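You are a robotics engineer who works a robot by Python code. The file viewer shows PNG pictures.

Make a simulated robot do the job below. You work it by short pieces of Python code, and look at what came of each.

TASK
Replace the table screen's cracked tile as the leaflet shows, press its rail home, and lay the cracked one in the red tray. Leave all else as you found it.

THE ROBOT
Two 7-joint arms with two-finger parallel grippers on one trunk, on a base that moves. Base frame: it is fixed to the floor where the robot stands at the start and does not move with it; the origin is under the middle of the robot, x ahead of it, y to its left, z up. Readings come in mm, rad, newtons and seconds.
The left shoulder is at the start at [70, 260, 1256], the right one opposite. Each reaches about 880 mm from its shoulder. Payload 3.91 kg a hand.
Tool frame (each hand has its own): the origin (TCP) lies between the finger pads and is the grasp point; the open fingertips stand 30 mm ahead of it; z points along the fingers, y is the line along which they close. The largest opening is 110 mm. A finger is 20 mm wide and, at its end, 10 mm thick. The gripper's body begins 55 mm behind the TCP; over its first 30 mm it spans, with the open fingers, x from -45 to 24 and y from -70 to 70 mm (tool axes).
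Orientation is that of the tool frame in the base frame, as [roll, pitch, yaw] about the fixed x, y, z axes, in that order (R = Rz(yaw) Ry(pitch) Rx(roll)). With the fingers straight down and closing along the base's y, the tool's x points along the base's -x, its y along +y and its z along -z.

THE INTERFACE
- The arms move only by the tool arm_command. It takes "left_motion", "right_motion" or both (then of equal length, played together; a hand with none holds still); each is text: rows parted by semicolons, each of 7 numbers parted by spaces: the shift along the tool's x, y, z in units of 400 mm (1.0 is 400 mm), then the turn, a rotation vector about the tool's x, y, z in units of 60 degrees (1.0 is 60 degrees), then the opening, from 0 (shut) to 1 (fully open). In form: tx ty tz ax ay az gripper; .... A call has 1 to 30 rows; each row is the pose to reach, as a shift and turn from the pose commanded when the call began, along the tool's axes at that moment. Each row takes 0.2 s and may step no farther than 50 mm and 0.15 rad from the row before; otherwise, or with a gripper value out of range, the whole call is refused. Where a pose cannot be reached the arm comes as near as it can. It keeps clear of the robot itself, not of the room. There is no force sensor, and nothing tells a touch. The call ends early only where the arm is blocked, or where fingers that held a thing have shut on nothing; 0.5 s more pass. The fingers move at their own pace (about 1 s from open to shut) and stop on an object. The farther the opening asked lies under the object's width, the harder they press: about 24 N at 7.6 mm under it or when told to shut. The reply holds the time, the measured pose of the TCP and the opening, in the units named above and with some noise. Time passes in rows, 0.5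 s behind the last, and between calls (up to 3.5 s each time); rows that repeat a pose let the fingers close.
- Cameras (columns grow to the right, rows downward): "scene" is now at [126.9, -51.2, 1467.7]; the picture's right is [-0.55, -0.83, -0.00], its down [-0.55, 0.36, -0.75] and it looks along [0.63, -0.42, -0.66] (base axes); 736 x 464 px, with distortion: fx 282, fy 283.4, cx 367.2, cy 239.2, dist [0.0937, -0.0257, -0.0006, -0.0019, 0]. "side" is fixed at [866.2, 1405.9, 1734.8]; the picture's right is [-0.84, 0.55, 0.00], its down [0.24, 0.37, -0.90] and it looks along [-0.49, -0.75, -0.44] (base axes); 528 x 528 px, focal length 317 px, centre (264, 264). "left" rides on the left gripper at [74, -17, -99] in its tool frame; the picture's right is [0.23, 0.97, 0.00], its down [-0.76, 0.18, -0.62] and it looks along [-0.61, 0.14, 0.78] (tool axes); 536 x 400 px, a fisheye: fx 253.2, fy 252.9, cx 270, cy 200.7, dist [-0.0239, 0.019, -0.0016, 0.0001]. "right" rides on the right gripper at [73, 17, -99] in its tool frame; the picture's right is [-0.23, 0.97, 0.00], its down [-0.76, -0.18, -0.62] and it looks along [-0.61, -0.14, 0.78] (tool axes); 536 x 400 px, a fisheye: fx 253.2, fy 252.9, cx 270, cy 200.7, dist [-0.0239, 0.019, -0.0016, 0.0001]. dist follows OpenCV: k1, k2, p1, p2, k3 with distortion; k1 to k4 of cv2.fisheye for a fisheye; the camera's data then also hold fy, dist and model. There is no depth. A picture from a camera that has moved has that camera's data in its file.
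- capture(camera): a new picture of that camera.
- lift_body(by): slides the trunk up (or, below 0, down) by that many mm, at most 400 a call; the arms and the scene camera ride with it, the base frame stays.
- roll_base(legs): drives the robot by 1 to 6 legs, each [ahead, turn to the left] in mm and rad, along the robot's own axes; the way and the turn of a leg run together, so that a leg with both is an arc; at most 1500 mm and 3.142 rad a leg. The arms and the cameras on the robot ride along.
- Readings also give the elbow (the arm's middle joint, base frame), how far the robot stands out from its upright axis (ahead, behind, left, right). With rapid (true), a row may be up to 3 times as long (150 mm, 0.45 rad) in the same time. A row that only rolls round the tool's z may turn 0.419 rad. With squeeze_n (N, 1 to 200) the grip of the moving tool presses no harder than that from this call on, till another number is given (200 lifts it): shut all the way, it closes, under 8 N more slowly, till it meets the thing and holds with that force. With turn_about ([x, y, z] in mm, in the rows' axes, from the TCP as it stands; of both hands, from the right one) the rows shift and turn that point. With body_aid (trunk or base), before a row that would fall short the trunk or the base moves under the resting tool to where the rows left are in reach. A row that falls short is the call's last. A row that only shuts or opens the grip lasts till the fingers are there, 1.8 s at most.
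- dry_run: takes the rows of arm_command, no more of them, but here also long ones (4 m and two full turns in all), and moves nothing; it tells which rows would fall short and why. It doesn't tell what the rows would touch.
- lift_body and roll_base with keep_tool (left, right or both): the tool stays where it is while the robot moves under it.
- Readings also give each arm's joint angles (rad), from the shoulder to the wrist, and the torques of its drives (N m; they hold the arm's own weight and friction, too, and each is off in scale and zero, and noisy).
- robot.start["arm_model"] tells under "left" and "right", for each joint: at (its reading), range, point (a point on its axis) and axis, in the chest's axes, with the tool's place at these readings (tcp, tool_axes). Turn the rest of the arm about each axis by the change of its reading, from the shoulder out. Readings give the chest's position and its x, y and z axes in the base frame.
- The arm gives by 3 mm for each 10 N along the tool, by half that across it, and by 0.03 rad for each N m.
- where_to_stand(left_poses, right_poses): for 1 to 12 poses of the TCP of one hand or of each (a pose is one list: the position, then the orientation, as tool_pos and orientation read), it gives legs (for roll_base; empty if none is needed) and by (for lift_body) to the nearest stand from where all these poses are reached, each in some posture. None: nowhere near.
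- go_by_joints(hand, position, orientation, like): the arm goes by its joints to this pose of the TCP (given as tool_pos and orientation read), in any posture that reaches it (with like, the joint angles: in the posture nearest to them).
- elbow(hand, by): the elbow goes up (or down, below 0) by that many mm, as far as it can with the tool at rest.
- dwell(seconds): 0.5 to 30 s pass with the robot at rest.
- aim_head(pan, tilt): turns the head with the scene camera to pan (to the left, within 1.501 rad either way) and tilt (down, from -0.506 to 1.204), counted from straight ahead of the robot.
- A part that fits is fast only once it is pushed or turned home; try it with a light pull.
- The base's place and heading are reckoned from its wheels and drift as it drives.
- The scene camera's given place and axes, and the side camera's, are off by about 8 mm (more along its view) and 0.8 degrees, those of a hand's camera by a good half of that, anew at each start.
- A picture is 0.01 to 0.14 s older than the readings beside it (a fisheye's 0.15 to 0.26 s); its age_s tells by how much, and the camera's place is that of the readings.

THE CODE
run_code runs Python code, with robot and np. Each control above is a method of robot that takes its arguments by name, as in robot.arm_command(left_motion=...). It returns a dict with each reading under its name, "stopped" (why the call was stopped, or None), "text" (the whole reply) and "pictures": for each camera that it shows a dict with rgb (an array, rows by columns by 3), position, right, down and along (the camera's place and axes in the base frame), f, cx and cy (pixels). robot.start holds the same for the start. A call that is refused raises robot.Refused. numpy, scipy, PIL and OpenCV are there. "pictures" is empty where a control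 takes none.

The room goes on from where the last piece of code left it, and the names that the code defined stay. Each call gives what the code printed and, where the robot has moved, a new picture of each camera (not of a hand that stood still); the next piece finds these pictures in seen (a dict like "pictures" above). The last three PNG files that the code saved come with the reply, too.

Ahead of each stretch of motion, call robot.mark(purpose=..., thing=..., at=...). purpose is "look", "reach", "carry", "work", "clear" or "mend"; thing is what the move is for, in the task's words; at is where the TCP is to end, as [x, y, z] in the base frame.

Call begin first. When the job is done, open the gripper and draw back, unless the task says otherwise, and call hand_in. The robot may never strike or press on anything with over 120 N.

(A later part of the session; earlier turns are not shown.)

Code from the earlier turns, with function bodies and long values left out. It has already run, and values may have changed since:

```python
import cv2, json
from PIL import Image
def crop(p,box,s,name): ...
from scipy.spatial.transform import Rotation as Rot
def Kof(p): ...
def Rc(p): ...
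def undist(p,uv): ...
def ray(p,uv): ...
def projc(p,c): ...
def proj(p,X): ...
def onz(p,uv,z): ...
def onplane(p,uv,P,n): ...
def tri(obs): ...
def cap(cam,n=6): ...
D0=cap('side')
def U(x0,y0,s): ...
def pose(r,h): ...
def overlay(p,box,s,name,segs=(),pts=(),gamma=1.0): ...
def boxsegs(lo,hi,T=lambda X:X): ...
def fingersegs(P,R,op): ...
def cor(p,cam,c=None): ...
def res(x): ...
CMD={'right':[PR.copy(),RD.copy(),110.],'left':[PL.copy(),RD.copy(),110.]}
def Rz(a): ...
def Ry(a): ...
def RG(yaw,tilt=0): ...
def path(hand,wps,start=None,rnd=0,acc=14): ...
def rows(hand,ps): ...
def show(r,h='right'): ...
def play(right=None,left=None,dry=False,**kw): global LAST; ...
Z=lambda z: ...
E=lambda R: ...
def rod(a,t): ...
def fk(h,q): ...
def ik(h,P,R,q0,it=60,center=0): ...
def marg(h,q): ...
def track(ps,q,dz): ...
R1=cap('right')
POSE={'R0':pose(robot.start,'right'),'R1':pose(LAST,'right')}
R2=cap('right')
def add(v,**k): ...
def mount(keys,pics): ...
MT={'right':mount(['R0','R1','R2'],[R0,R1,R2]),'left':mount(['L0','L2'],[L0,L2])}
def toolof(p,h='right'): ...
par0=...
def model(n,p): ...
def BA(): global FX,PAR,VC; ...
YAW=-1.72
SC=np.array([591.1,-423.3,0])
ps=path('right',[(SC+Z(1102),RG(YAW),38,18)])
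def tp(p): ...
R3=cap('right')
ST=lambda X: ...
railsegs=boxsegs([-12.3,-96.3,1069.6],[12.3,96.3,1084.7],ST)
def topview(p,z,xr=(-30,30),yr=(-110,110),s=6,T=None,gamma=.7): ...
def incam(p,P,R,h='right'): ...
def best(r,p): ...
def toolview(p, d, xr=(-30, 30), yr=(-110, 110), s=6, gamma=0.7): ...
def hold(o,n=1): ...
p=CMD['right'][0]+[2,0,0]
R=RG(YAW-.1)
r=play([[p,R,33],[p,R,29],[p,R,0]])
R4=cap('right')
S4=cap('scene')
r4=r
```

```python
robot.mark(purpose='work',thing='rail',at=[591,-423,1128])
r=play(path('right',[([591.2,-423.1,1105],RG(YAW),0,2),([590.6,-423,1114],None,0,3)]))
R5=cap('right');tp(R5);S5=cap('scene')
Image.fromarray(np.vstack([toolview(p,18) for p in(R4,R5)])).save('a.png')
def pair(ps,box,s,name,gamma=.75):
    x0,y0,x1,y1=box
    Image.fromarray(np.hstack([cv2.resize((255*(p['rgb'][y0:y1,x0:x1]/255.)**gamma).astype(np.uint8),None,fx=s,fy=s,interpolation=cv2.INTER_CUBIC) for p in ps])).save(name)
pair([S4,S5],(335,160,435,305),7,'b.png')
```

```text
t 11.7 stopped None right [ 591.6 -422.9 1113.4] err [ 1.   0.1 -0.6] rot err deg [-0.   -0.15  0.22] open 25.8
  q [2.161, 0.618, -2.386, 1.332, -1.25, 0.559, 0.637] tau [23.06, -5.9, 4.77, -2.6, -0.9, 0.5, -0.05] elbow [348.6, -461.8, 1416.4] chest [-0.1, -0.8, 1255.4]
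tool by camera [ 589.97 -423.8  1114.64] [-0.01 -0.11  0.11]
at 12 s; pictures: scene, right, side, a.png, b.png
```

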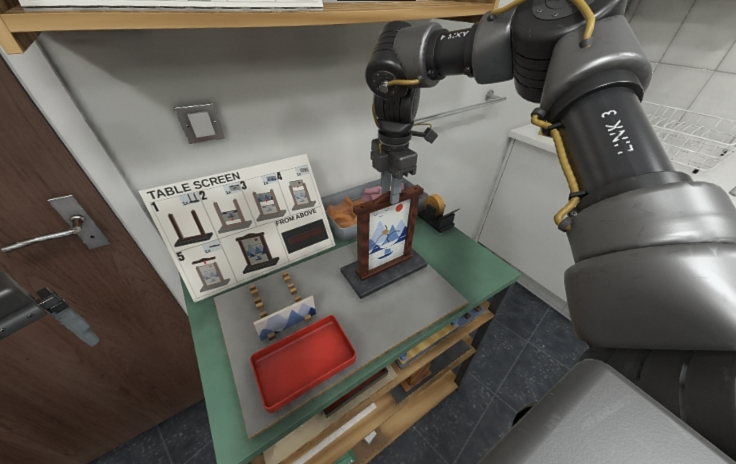

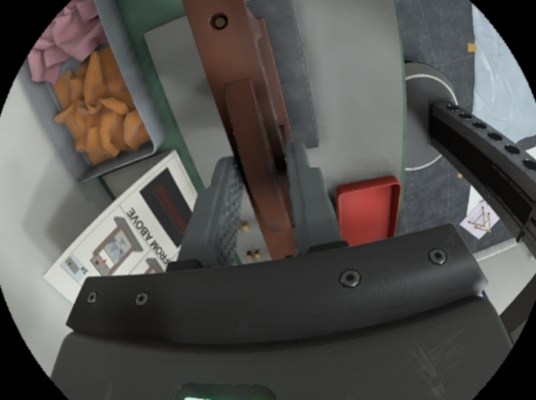

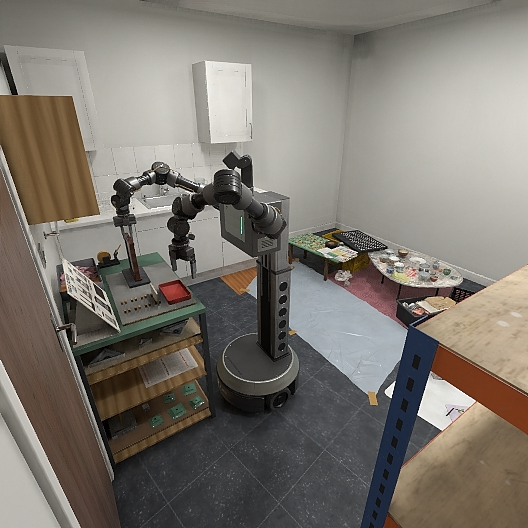

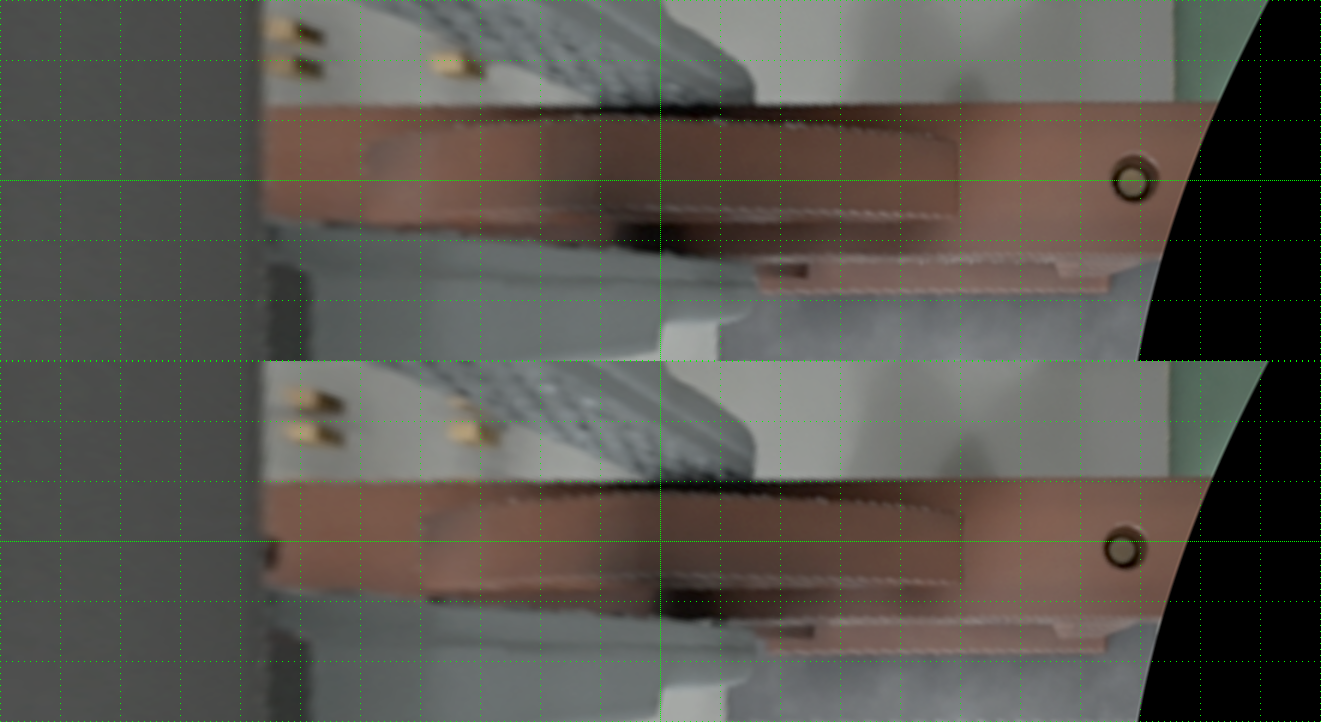

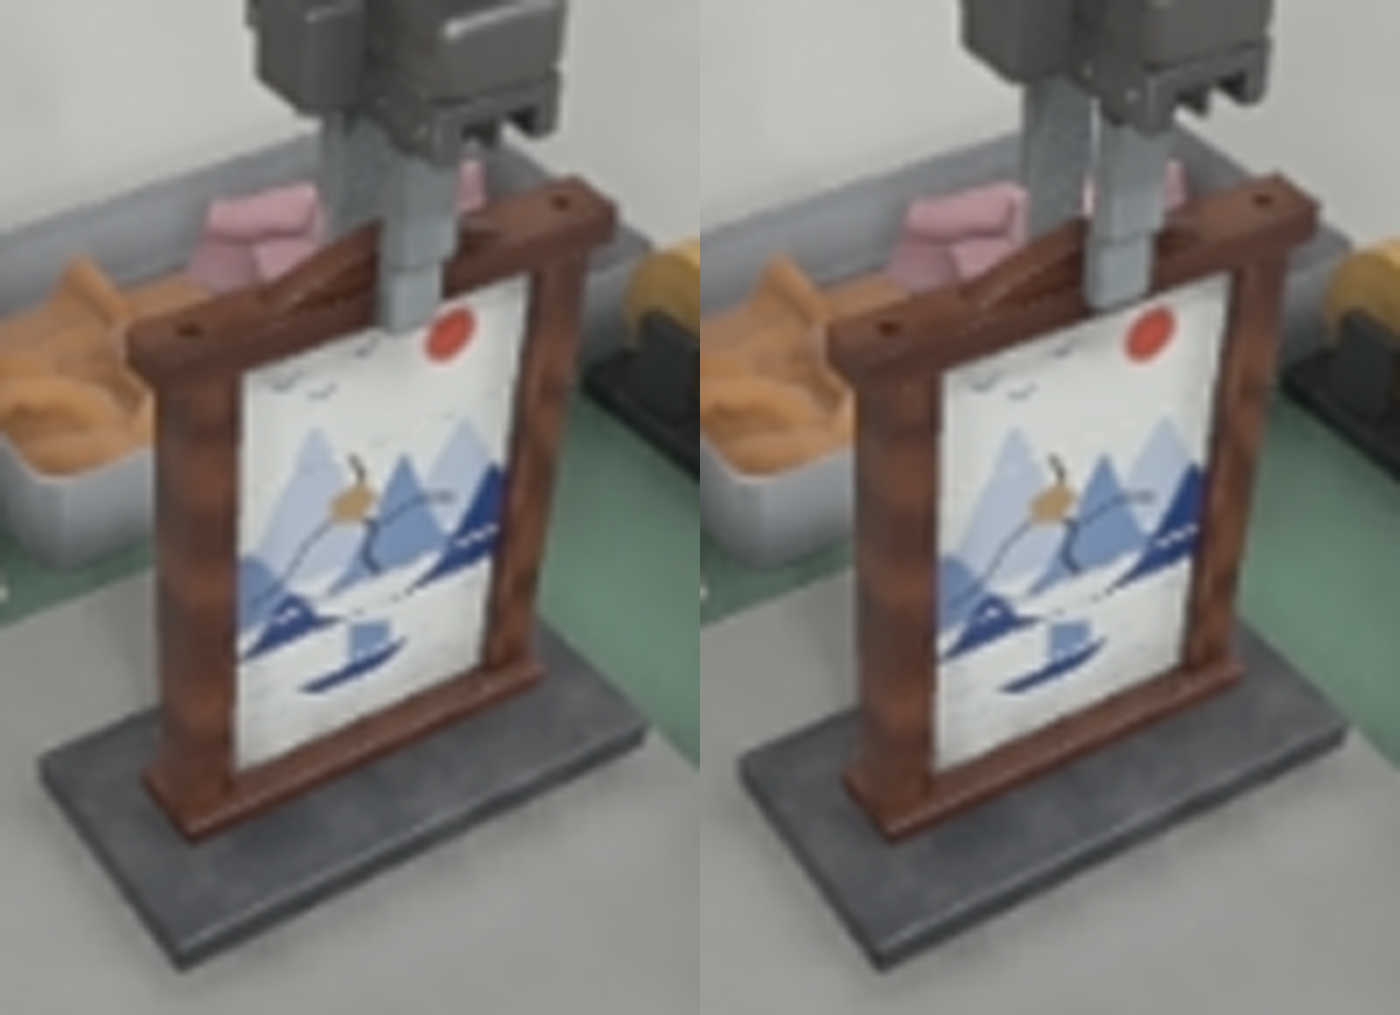

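```python
r5=r
def jac(q):
    p,Q,pts,ax=fk('right',q);return np.r_[np.cross(ax,p+Q[:,2]*25-pts).T/1000,ax.T]
J=jac(r5['right_joint angles']);print(J)
t0=np.array([23.5,-5.8,5.2,-3.05,-0.05,0.03,-0.02])
W=1/np.array([.6,.6,.4,.3,.1,.1,.05])
for rr in(r4,r5):
    d=np.array(rr['right_joint torques'])-t0
    f=np.linalg.lstsq(J[:3].T*W[:,None],d*W,rcond=None)[0];print('force by hand',f,d-J[:3].T@f)
print(r4['text']);print(r5['text'])
pair([R4,R5],(180,120,350,275),5,'a.png',.6)
D5=cap('side');pair([D0,D5],(105,195,160,290),10,'b.png')
```

```text
[[ 0.17 -0.14  0.17 -0.22  0.21 -0.12 -0.  ]
 [ 0.   -0.34  0.35  0.18  0.15  0.18  0.  ]
 [ 0.52 -0.09  0.19 -0.14  0.   -0.   -0.  ]
 [ 0.    0.56  0.68 -0.03  0.48  0.82  0.  ]
 [-1.   -0.   -0.58  0.59 -0.7   0.57 -0.  ]
 [ 0.   -0.83  0.45  0.8   0.53  0.   -1.  ]]
force by hand [ 2.02 -1.17  1.45] [ 0.24  0.99 -0.04  0.03  0.03  0.03  0.06]
force by hand [-3.83 -0.08  1.11] [-0.38 -0.54  0.04 -0.23 -0.02  0.01 -0.03]
t: 10.1
left_tool_pos: [488.8, 190.6, 1124.2]
left_orientation: [-3.14, 0.0, -2.757]
left_opening: 109.9
left_joint angles: [2.32, 0.361, -2.276, 1.967, -0.941, 0.494, -2.812]
left_joint torques: [15.9, -0.09, 6.22, -3.1, 0.11, 0.2, 0.15]
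left_elbow: [347.9, 374.5, 1486.1]
right_tool_pos: [592.5, -422.4, 1101.1]
right_orientation: [3.139, 0.0, -1.606]
right_opening: 25.0
right_joint angles: [2.138, 0.62, -2.386, 1.333, -1.232, 0.546, 0.653]
right_joint torques: [24.83, -4.82, 5.37, -3.9, 0.24, -0.4, 0.04]
right_elbow: [350.3, -463.0, 1409.4]
right joints allow a turn about the tool's z of: [2.443, -3.665]
trunk travel left (down, up): [-766.0, 174.0]
robot x, y, heading: [1.5, 2.2, -0.003]
stands out: [649.0, 284.0, 447.0, 545.0]
chest position: [-0.7, -0.5, 1255.4]
chest axes: [[1.0, 0.0, 0.0002], [0.0, 1.0, -0.0002], [-0.0002, 0.0002, 1.0]]
head pan, tilt: [-0.586, 0.721]
t: 11.7
left_tool_pos: [489.4, 190.2, 1124.0]
left_orientation: [-3.14, -0.001, -2.757]
left_opening: 109.9
left_joint angles: [2.32, 0.361, -2.276, 1.967, -0.941, 0.494, -2.812]
left_joint torques: [16.09, -0.13, 6.17, -3.02, 0.08, 0.17, 0.14]
left_elbow: [347.9, 374.5, 1486.1]
right_tool_pos: [591.6, -422.9, 1113.4]
right_orientation: [-3.139, 0.0, -1.597]
right_opening: 25.8
right_joint angles: [2.161, 0.618, -2.386, 1.332, -1.25, 0.559, 0.637]
right_joint torques: [23.06, -5.9, 4.77, -2.6, -0.9, 0.5, -0.05]
right_elbow: [348.6, -461.8, 1416.4]
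right joints allow a turn about the tool's z of: [2.443, -3.665]
trunk travel left (down, up): [-766.0, 174.0]
robot x, y, heading: [1.5, 2.2, -0.003]
stands out: [648.0, 284.0, 447.0, 545.0]
chest position: [-0.1, -0.8, 1255.4]
chest axes: [[1.0, -0.0001, -0.0004], [0.0001, 1.0, 0.0001], [0.0004, -0.0001, 1.0]]
head pan, tilt: [-0.586, 0.721]
at 12 s; pictures: a.png, b.png
```

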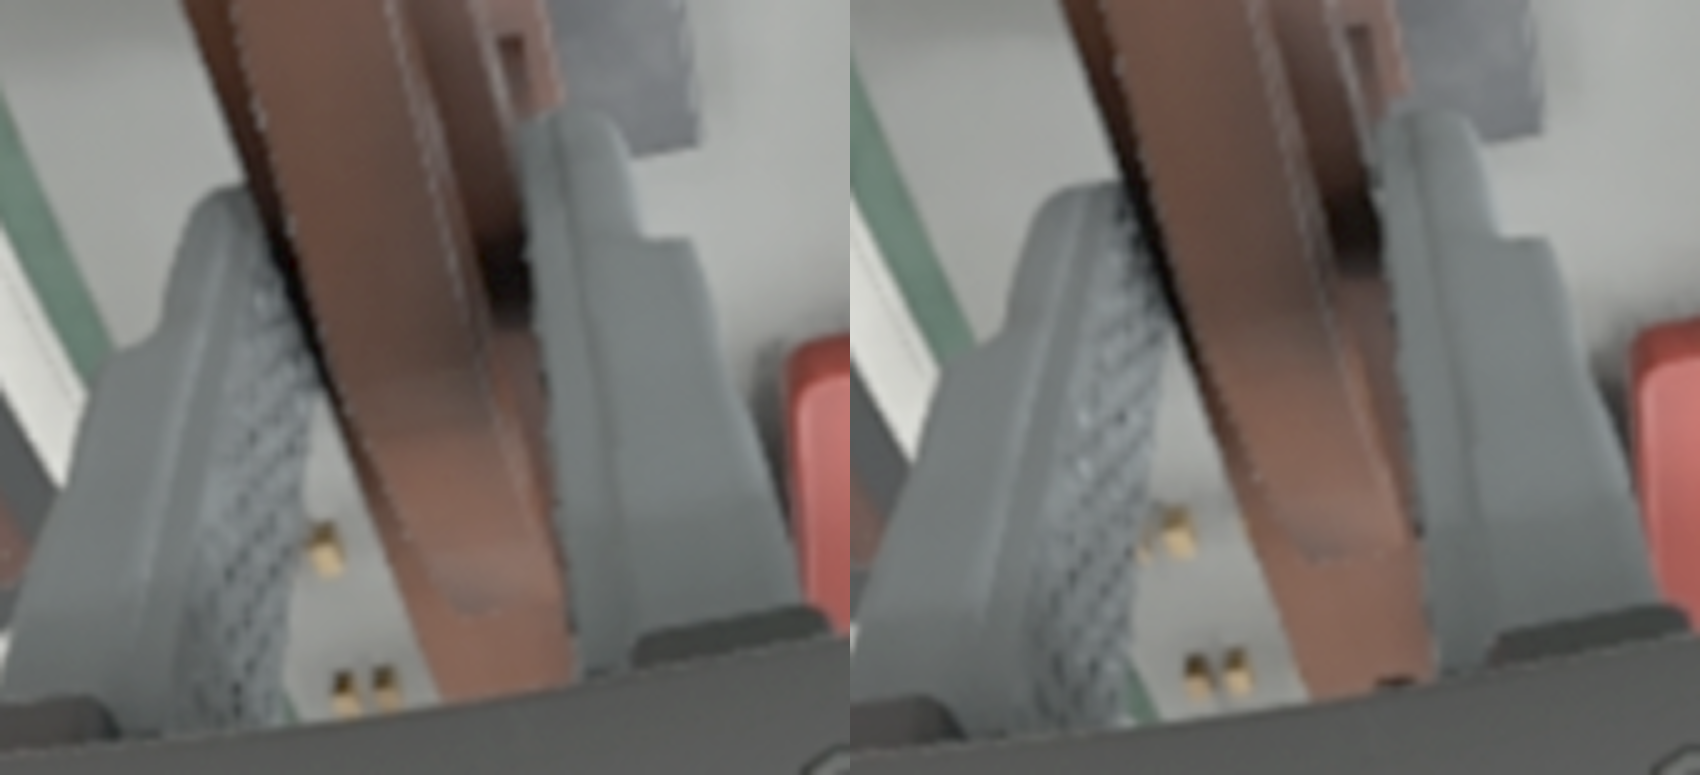

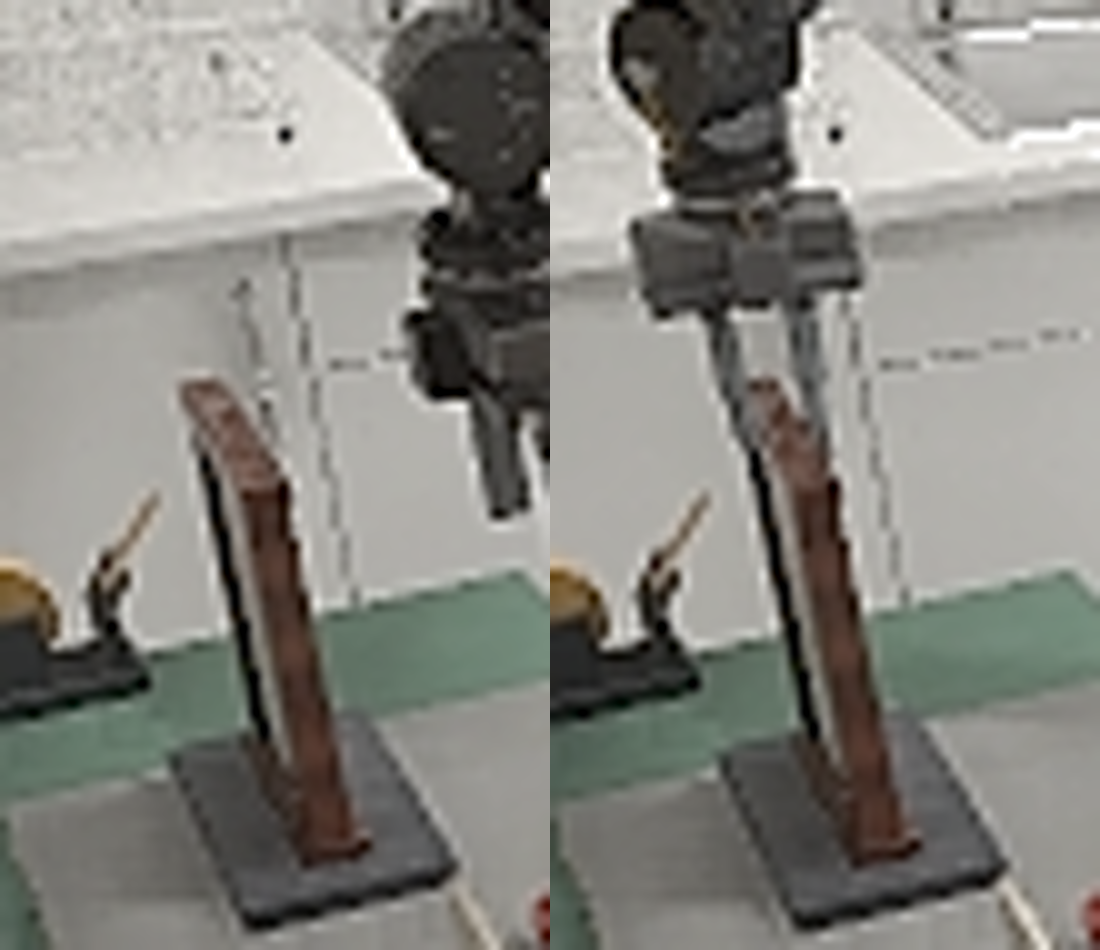

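```python
def force(rr,t0):
    J=jac(rr['right_joint angles']);d=np.array(rr['right_joint torques'])-t0
    f=np.linalg.lstsq(J[:3].T*W[:,None],d*W,rcond=None)[0];print('force by hand',f);return f
robot.mark(purpose='mend',thing='rail',at=[591,-423,1100])
p=CMD['right'][0]
r=play(hold(36,2)+path('right',[([592.8,-423.1,1099],RG(YAW-.15),36,8)],start=[p,RG(YAW),36]))
tp(cap('right',1));force(r,t0);r6a=r
r=play(hold(0,4),squeeze_n=200);r6=r
R6=cap('right');tp(R6);S6=cap('scene');force(r,t0)
Image.fromarray(np.vstack([toolview(p,18) for p in(R4,R6)])).save('a.png')
```

```text
t 13.3 stopped None right [ 593.6 -423.2 1099. ] err [ 0.8 -0.1  0. ] rot err deg [0.12 0.09 0.2 ] open 36.3
  q [2.131, 0.62, -2.381, 1.328, -1.234, 0.543, 0.644] tau [22.92, -5.0, 5.93, -2.81, 0.0, -0.03, -0.01] elbow [354.0, -461.3, 1405.1] chest [-0.1, -0.9, 1255.3]
tool by camera [ 592.61 -423.59 1099.99] [-0.1   0.01 -0.02]
force by hand [ 0.26  0.13 -0.64]
t 14.7 stopped None right [ 591.9 -423.6 1099.9] err [-0.9 -0.5  0.9] rot err deg [ 0.01  0.21 -0.09] open 25.1
  q [2.129, 0.621, -2.377, 1.33, -1.236, 0.541, 0.651] tau [24.34, -5.54, 5.72, -3.1, 0.33, -0.29, 0.03] elbow [353.1, -465.6, 1406.2] chest [-0.6, -0.7, 1255.3]
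tool by camera [ 591.66 -421.99 1099.73] [-0.1   0.18 -0.35]
force by hand [ 1.87 -0.17  0.23]
at 15 s; pictures: scene, right, side, a.png
```

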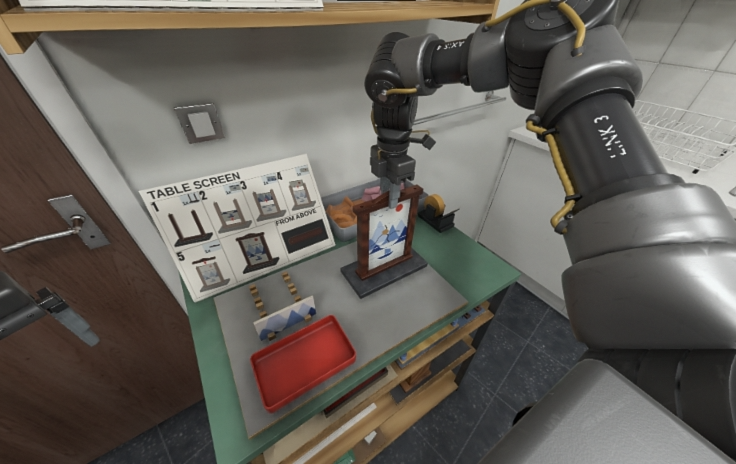

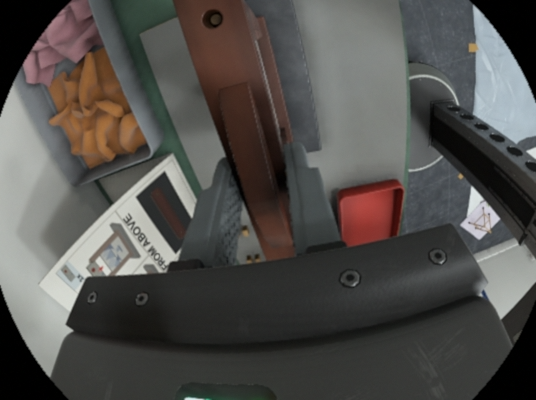

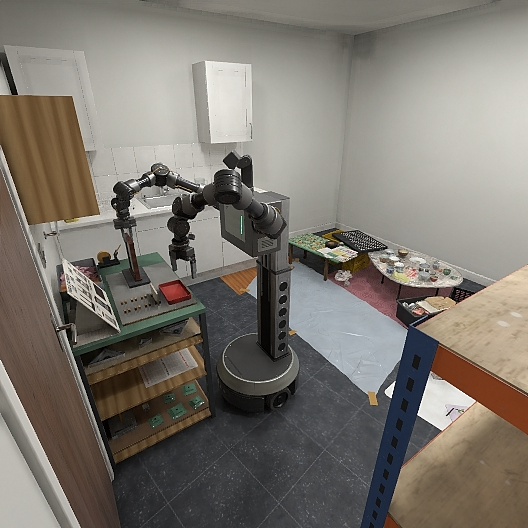

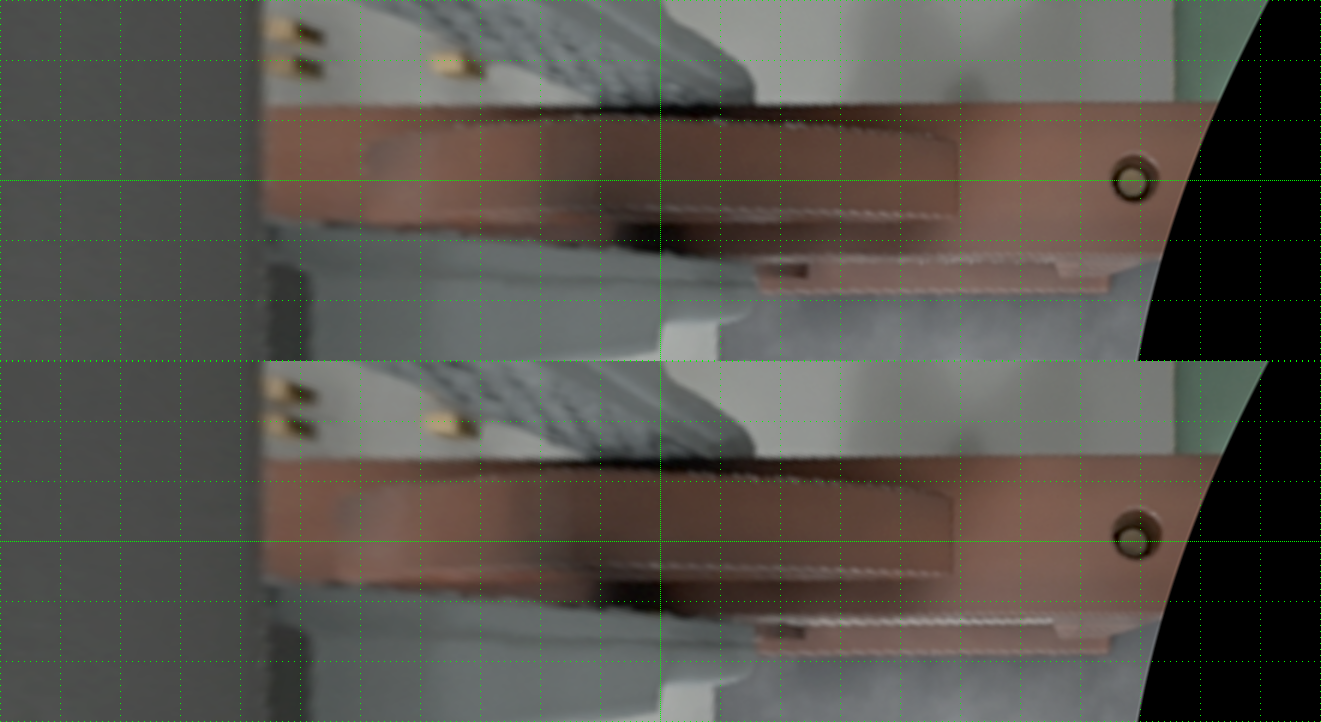

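```python
robot.mark(purpose='work',thing='rail',at=[591,-423,1128])
r=play(path('right',[([591.5,-423.1,1104],RG(YAW-.1),0,2)]));r7=r
R7=cap('right');tp(R7);S7=cap('scene');force(r,t0)
Image.fromarray(np.vstack([toolview(p,16) for p in(R6,R7)])).save('a.png')
pair([S4,S6,S7],(350,165,430,245),7,'b.png')
```

```text
t 15.6 stopped None right [ 592.2 -423.3 1103.4] err [ 0.7 -0.2 -0.6] rot err deg [-0.11  0.21 -0.14] open 25.1
  q [2.135, 0.616, -2.379, 1.325, -1.244, 0.548, 0.648] tau [25.54, -6.19, 5.84, -3.15, 0.36, -0.27, 0.06] elbow [353.3, -463.0, 1406.8] chest [-0.6, -0.9, 1255.3]
tool by camera [ 592.29 -422.76 1104.97] [-0.1   0.06 -0.22]
force by hand [1.85 0.01 1.94]
at 16 s; pictures: scene, right, side, a.png, b.png
```

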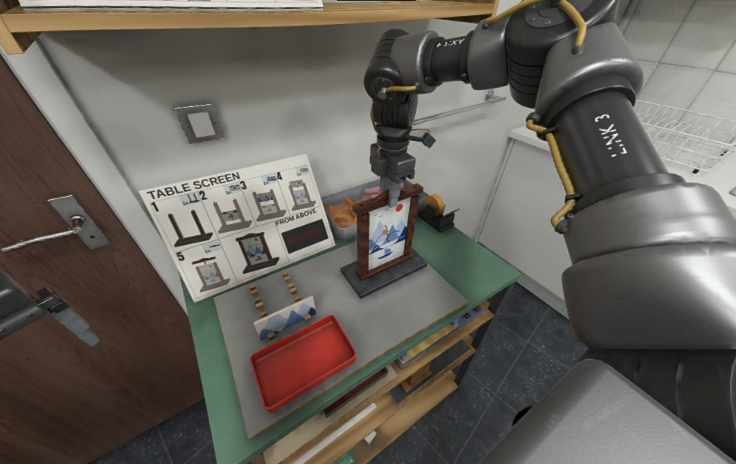

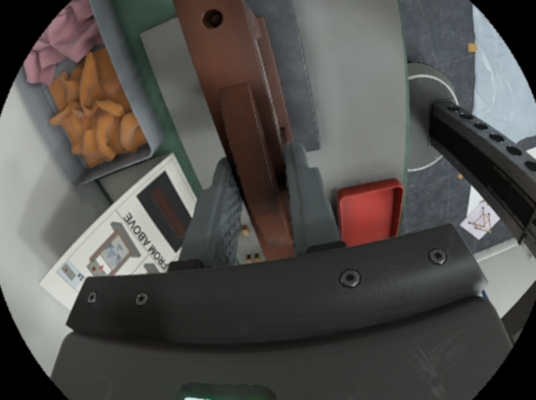

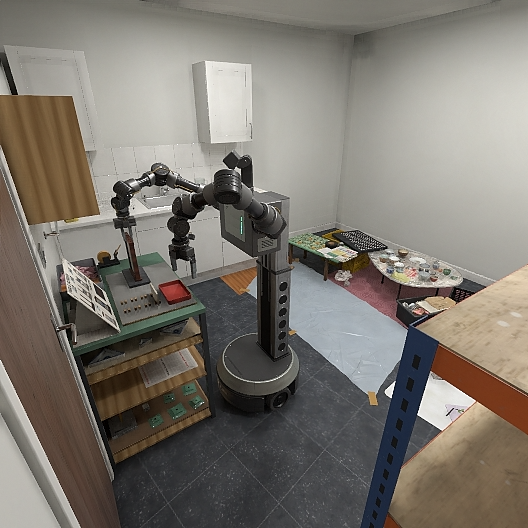

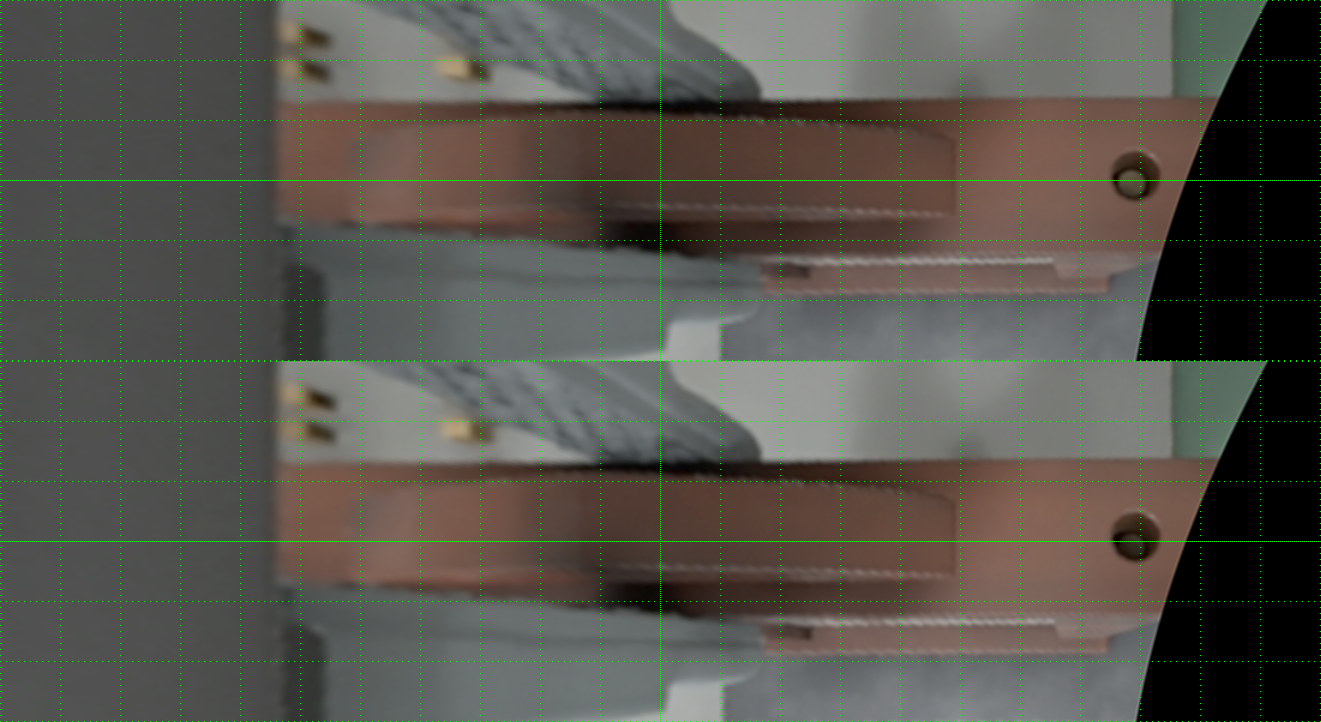

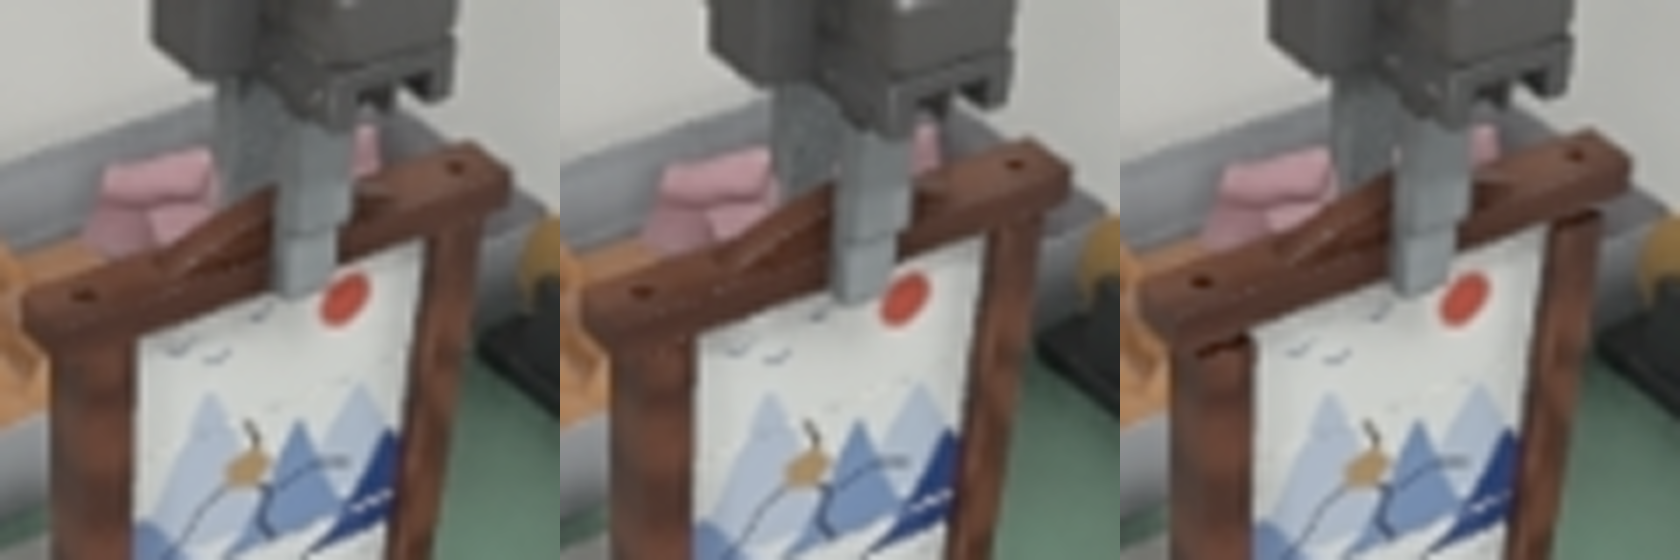

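```python
RP=np.array([452.,-400,0])
robot.mark(purpose='carry',thing='rail',at=[452,-400,861])
ps=path('right',[([591,-423.1,1116],None,0,8),([591,-423,1142],None,0,30),([465,-403,1125],None,0,40),(RP+Z(1000),None,0,48),(RP+Z(872),None,0,48),(RP+Z(861.5),None,0,5)],rnd=9)
play(ps,dry=True)
r=play(ps);r8=r
R8=cap('right');tp(R8);S8=cap('scene')
Image.fromarray(np.vstack([toolview(p,16) for p in(R7,R8)])).save('a.png')
crop(S8,(340,170,470,340),6,'b.png')
```

```text
16 rows: every row is in reach
t 19.1 stopped None right [ 451.2 -398.5  862.3] err [-0.8  1.5  0.8] rot err deg [ 0.    0.09 -0.25] open 25.1
  q [1.599, 0.932, -2.122, 1.843, -1.054, -0.119, 0.909] tau [17.93, -0.34, 5.86, 0.76, -0.05, -0.21, -0.07] elbow [316.3, -548.3, 1248.7] chest [0.9, -0.6, 1257.9]
tool by camera [ 451.46 -397.77  863.64] [ 0.09  0.01 -0.35]
at 19 s; pictures: scene, right, side, a.png, b.png
```

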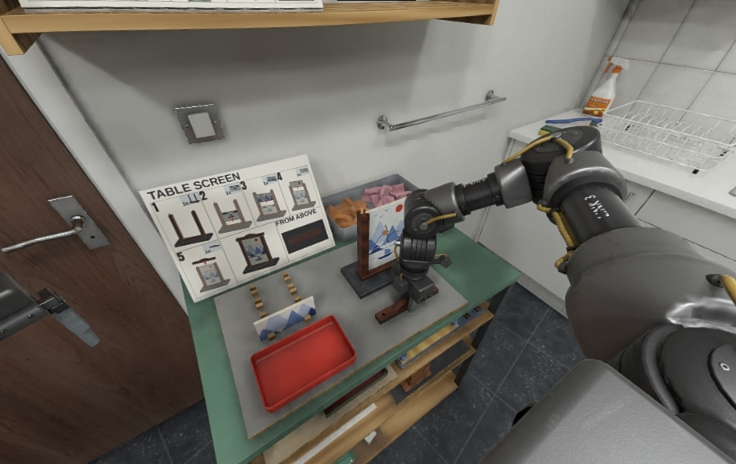

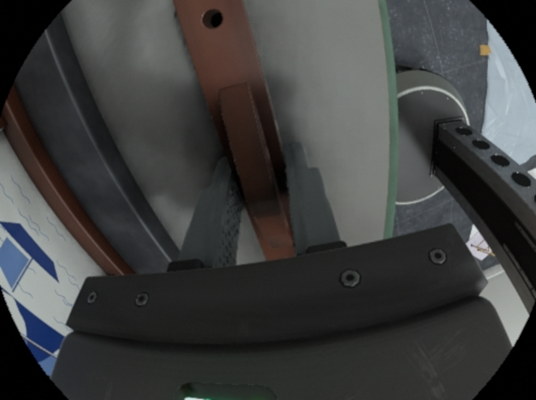

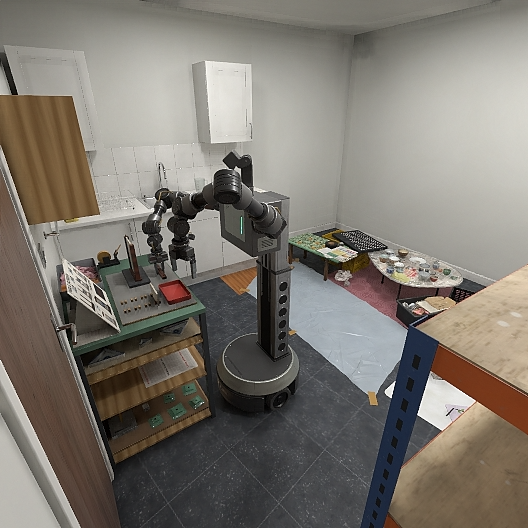

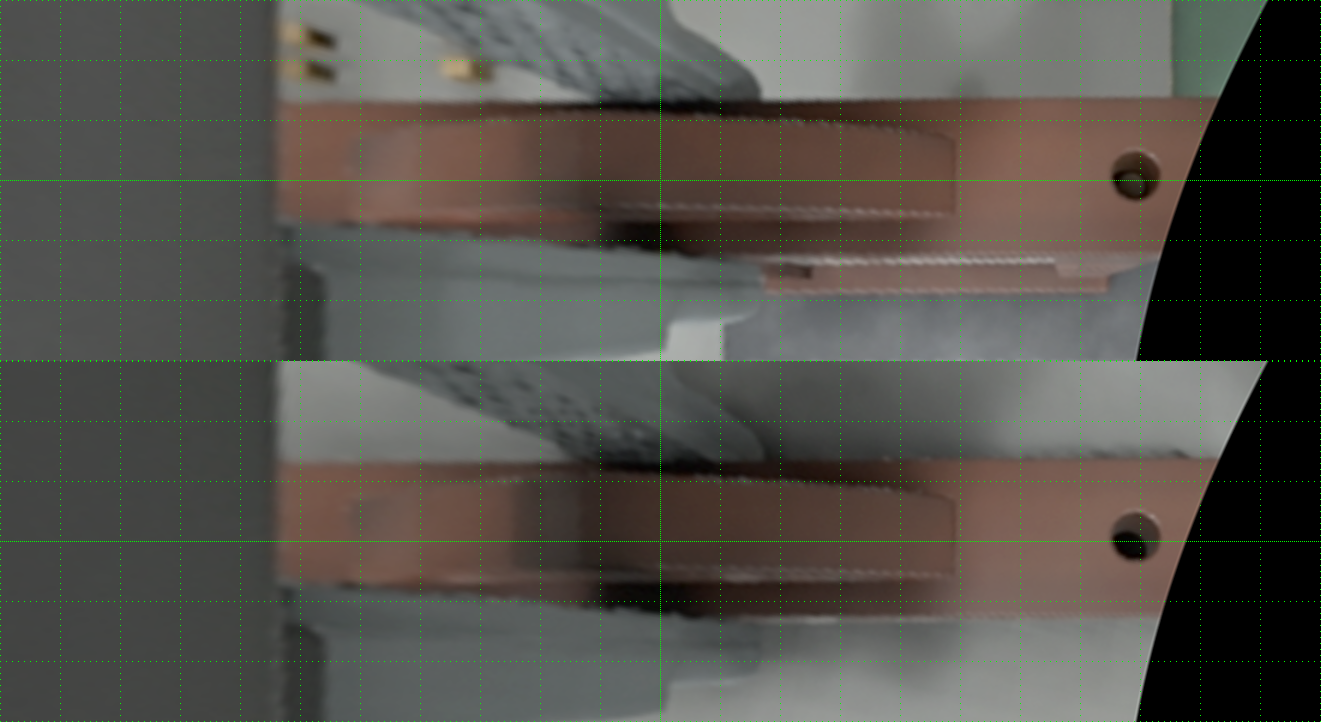

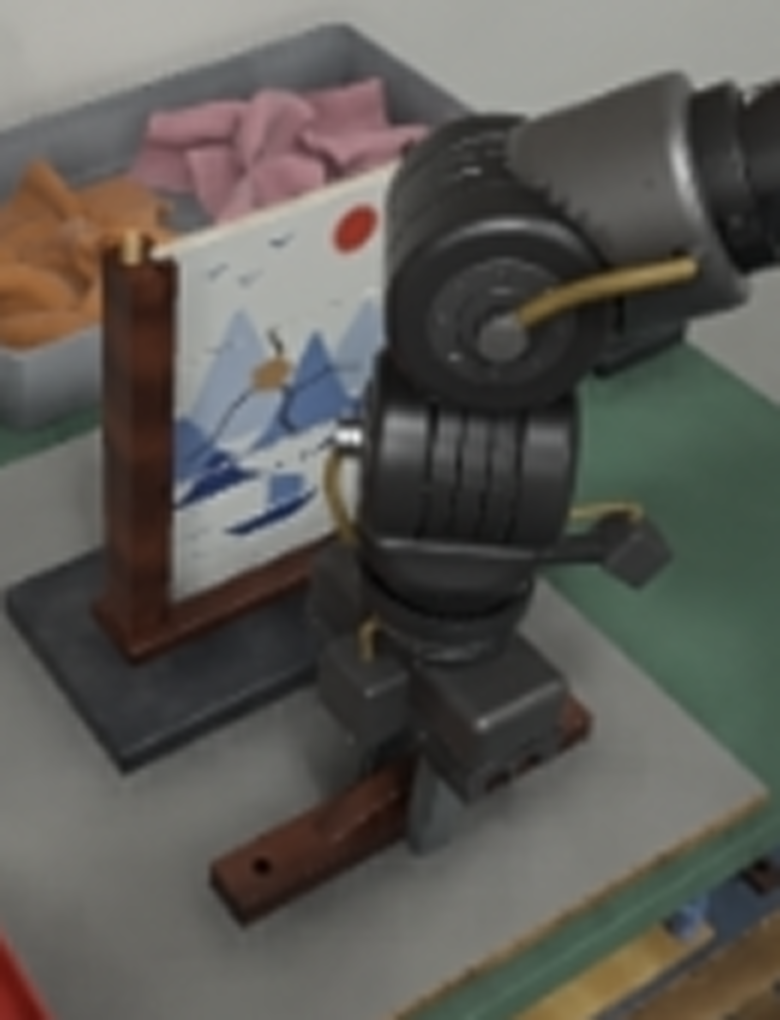

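```python
C8=incam(R8,*best(r8,R8))
segs=boxsegs([-58,-118.2,830.4],[58,118.2,845.8],ST)+[(FX['mFL'],FX['mFR'])]
overlay(C8,(0,0,200,400),4,'a.png',segs,[],.55)
overlay(C8,(340,0,440,250),5,'b.png',segs,[],.55)
```

```text
at 19 s; pictures: a.png, b.png
```

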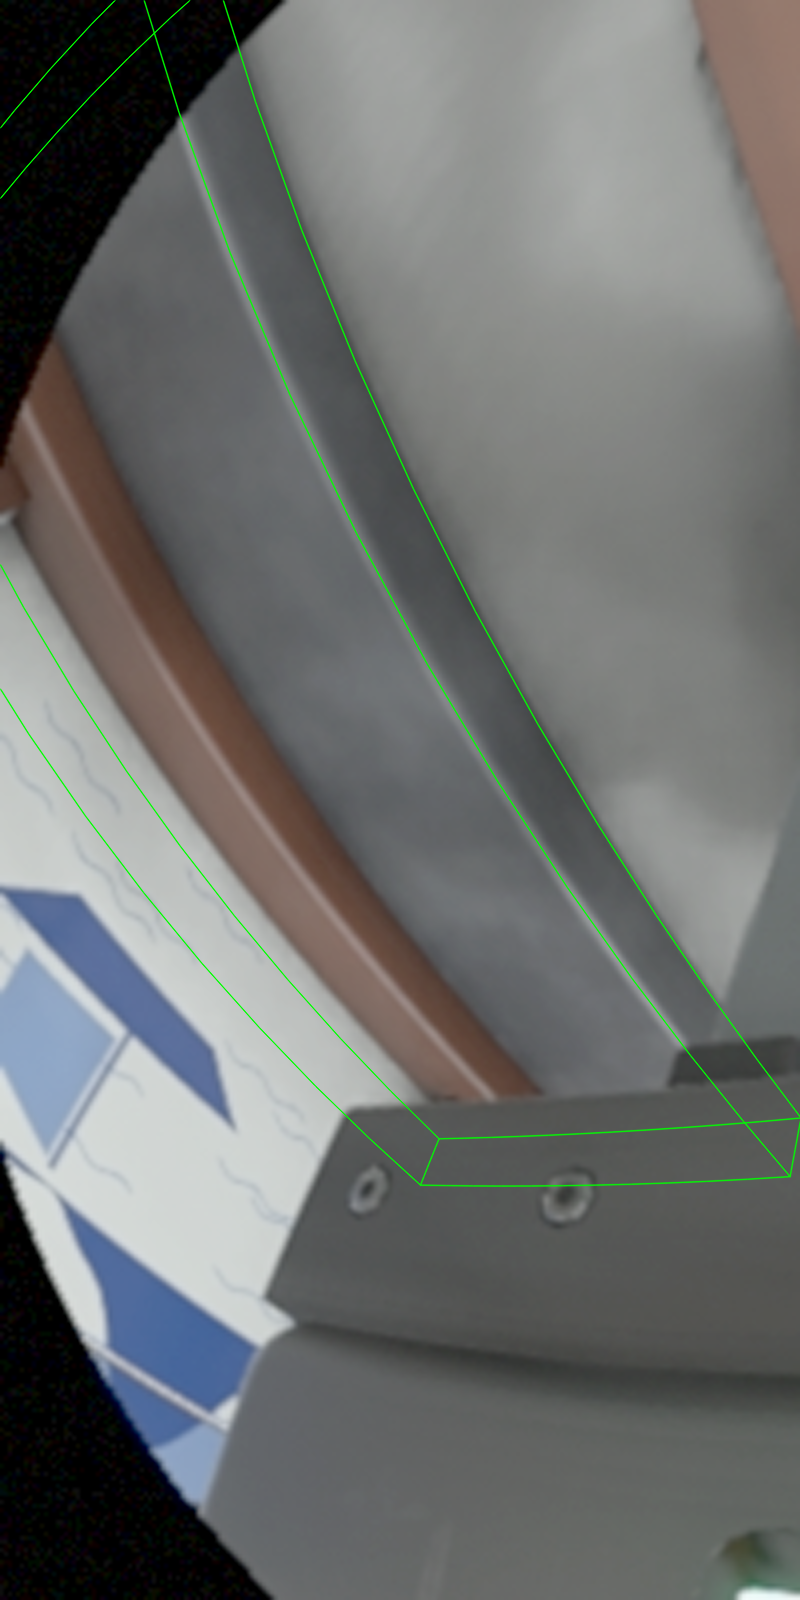

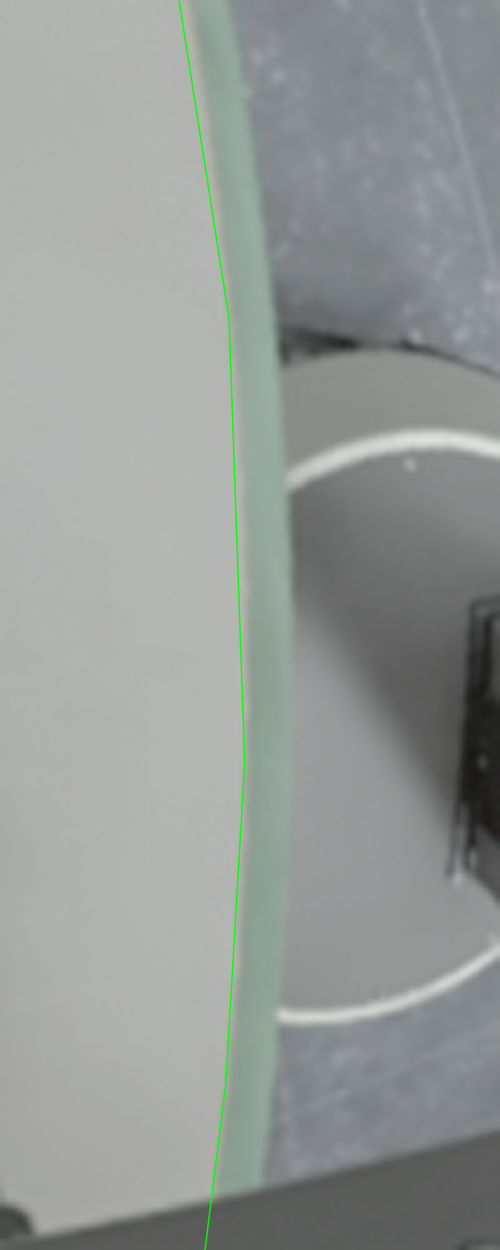

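```python
p=RP+Z(860);R=RG(YAW-.1)
r=play([[p,R,0],[p,R,0],[p,R,38],[p,R,38]]);r9=r;R9=cap('right');tp(R9)
print('top tile edge',onplane(cor(S8,'scene'),U(340,170,6)(280,215),ST([-4,0,0]),Rz(-1.8)@[1,0,0]))
if r['right_opening']>34:
    robot.mark(purpose='reach',thing='top tile',at=[591,-423,1078])
    ps=path('right',[(RP+Z(900),None,38,30),(RP+[10,-2,1130],None,38,48),([591,-423.1,1145],None,38,45),([591.3,-423.1,1115],None,38,20)],rnd=14)
    r=play(ps);r10=r;R10=cap('right');tp(R10);S10=cap('scene')
    Image.fromarray(np.vstack([toolview(R9,16),toolview(R10,1115-1072)])).save('a.png')
    crop(S10,(340,160,440,300),7,'b.png')
    overlay(R10,(170,0,350,260),5,'c.png',gamma=.7)
```

```text
t 20.2 stopped None right [ 452.3 -399.4  862.8] err [0.3 0.6 2.8] rot err deg [-0.   -0.03 -0.14] open 37.7
  q [1.597, 0.935, -2.122, 1.841, -1.052, -0.12, 0.906] tau [17.07, -0.26, 5.19, 0.89, -0.08, -0.03, -0.01] elbow [316.9, -548.8, 1246.5] chest [-0.1, 0.2, 1256.6]
tool by camera [ 449.69 -399.53  863.01] [ 0.06 -0.07 -0.35]
top tile edge [ 586.98 -411.85 1068.82]
t 23.3 stopped None right [ 590.8 -421.9 1115.2] err [-0.5  1.2  0.2] rot err deg [-0.   -0.03 -0.25] open 38.3
  q [2.147, 0.625, -2.349, 1.323, -1.285, 0.543, 0.63] tau [23.82, -5.06, 5.2, -2.57, 0.03, -0.14, 0.02] elbow [350.2, -466.7, 1413.6] chest [-0.0, 0.8, 1255.7]
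tool by camera [ 590.27 -421.68 1116.79] [ 0.05 -0.05 -0.45]
at 23 s; pictures: scene, right, side, a.png, b.png, c.png
```

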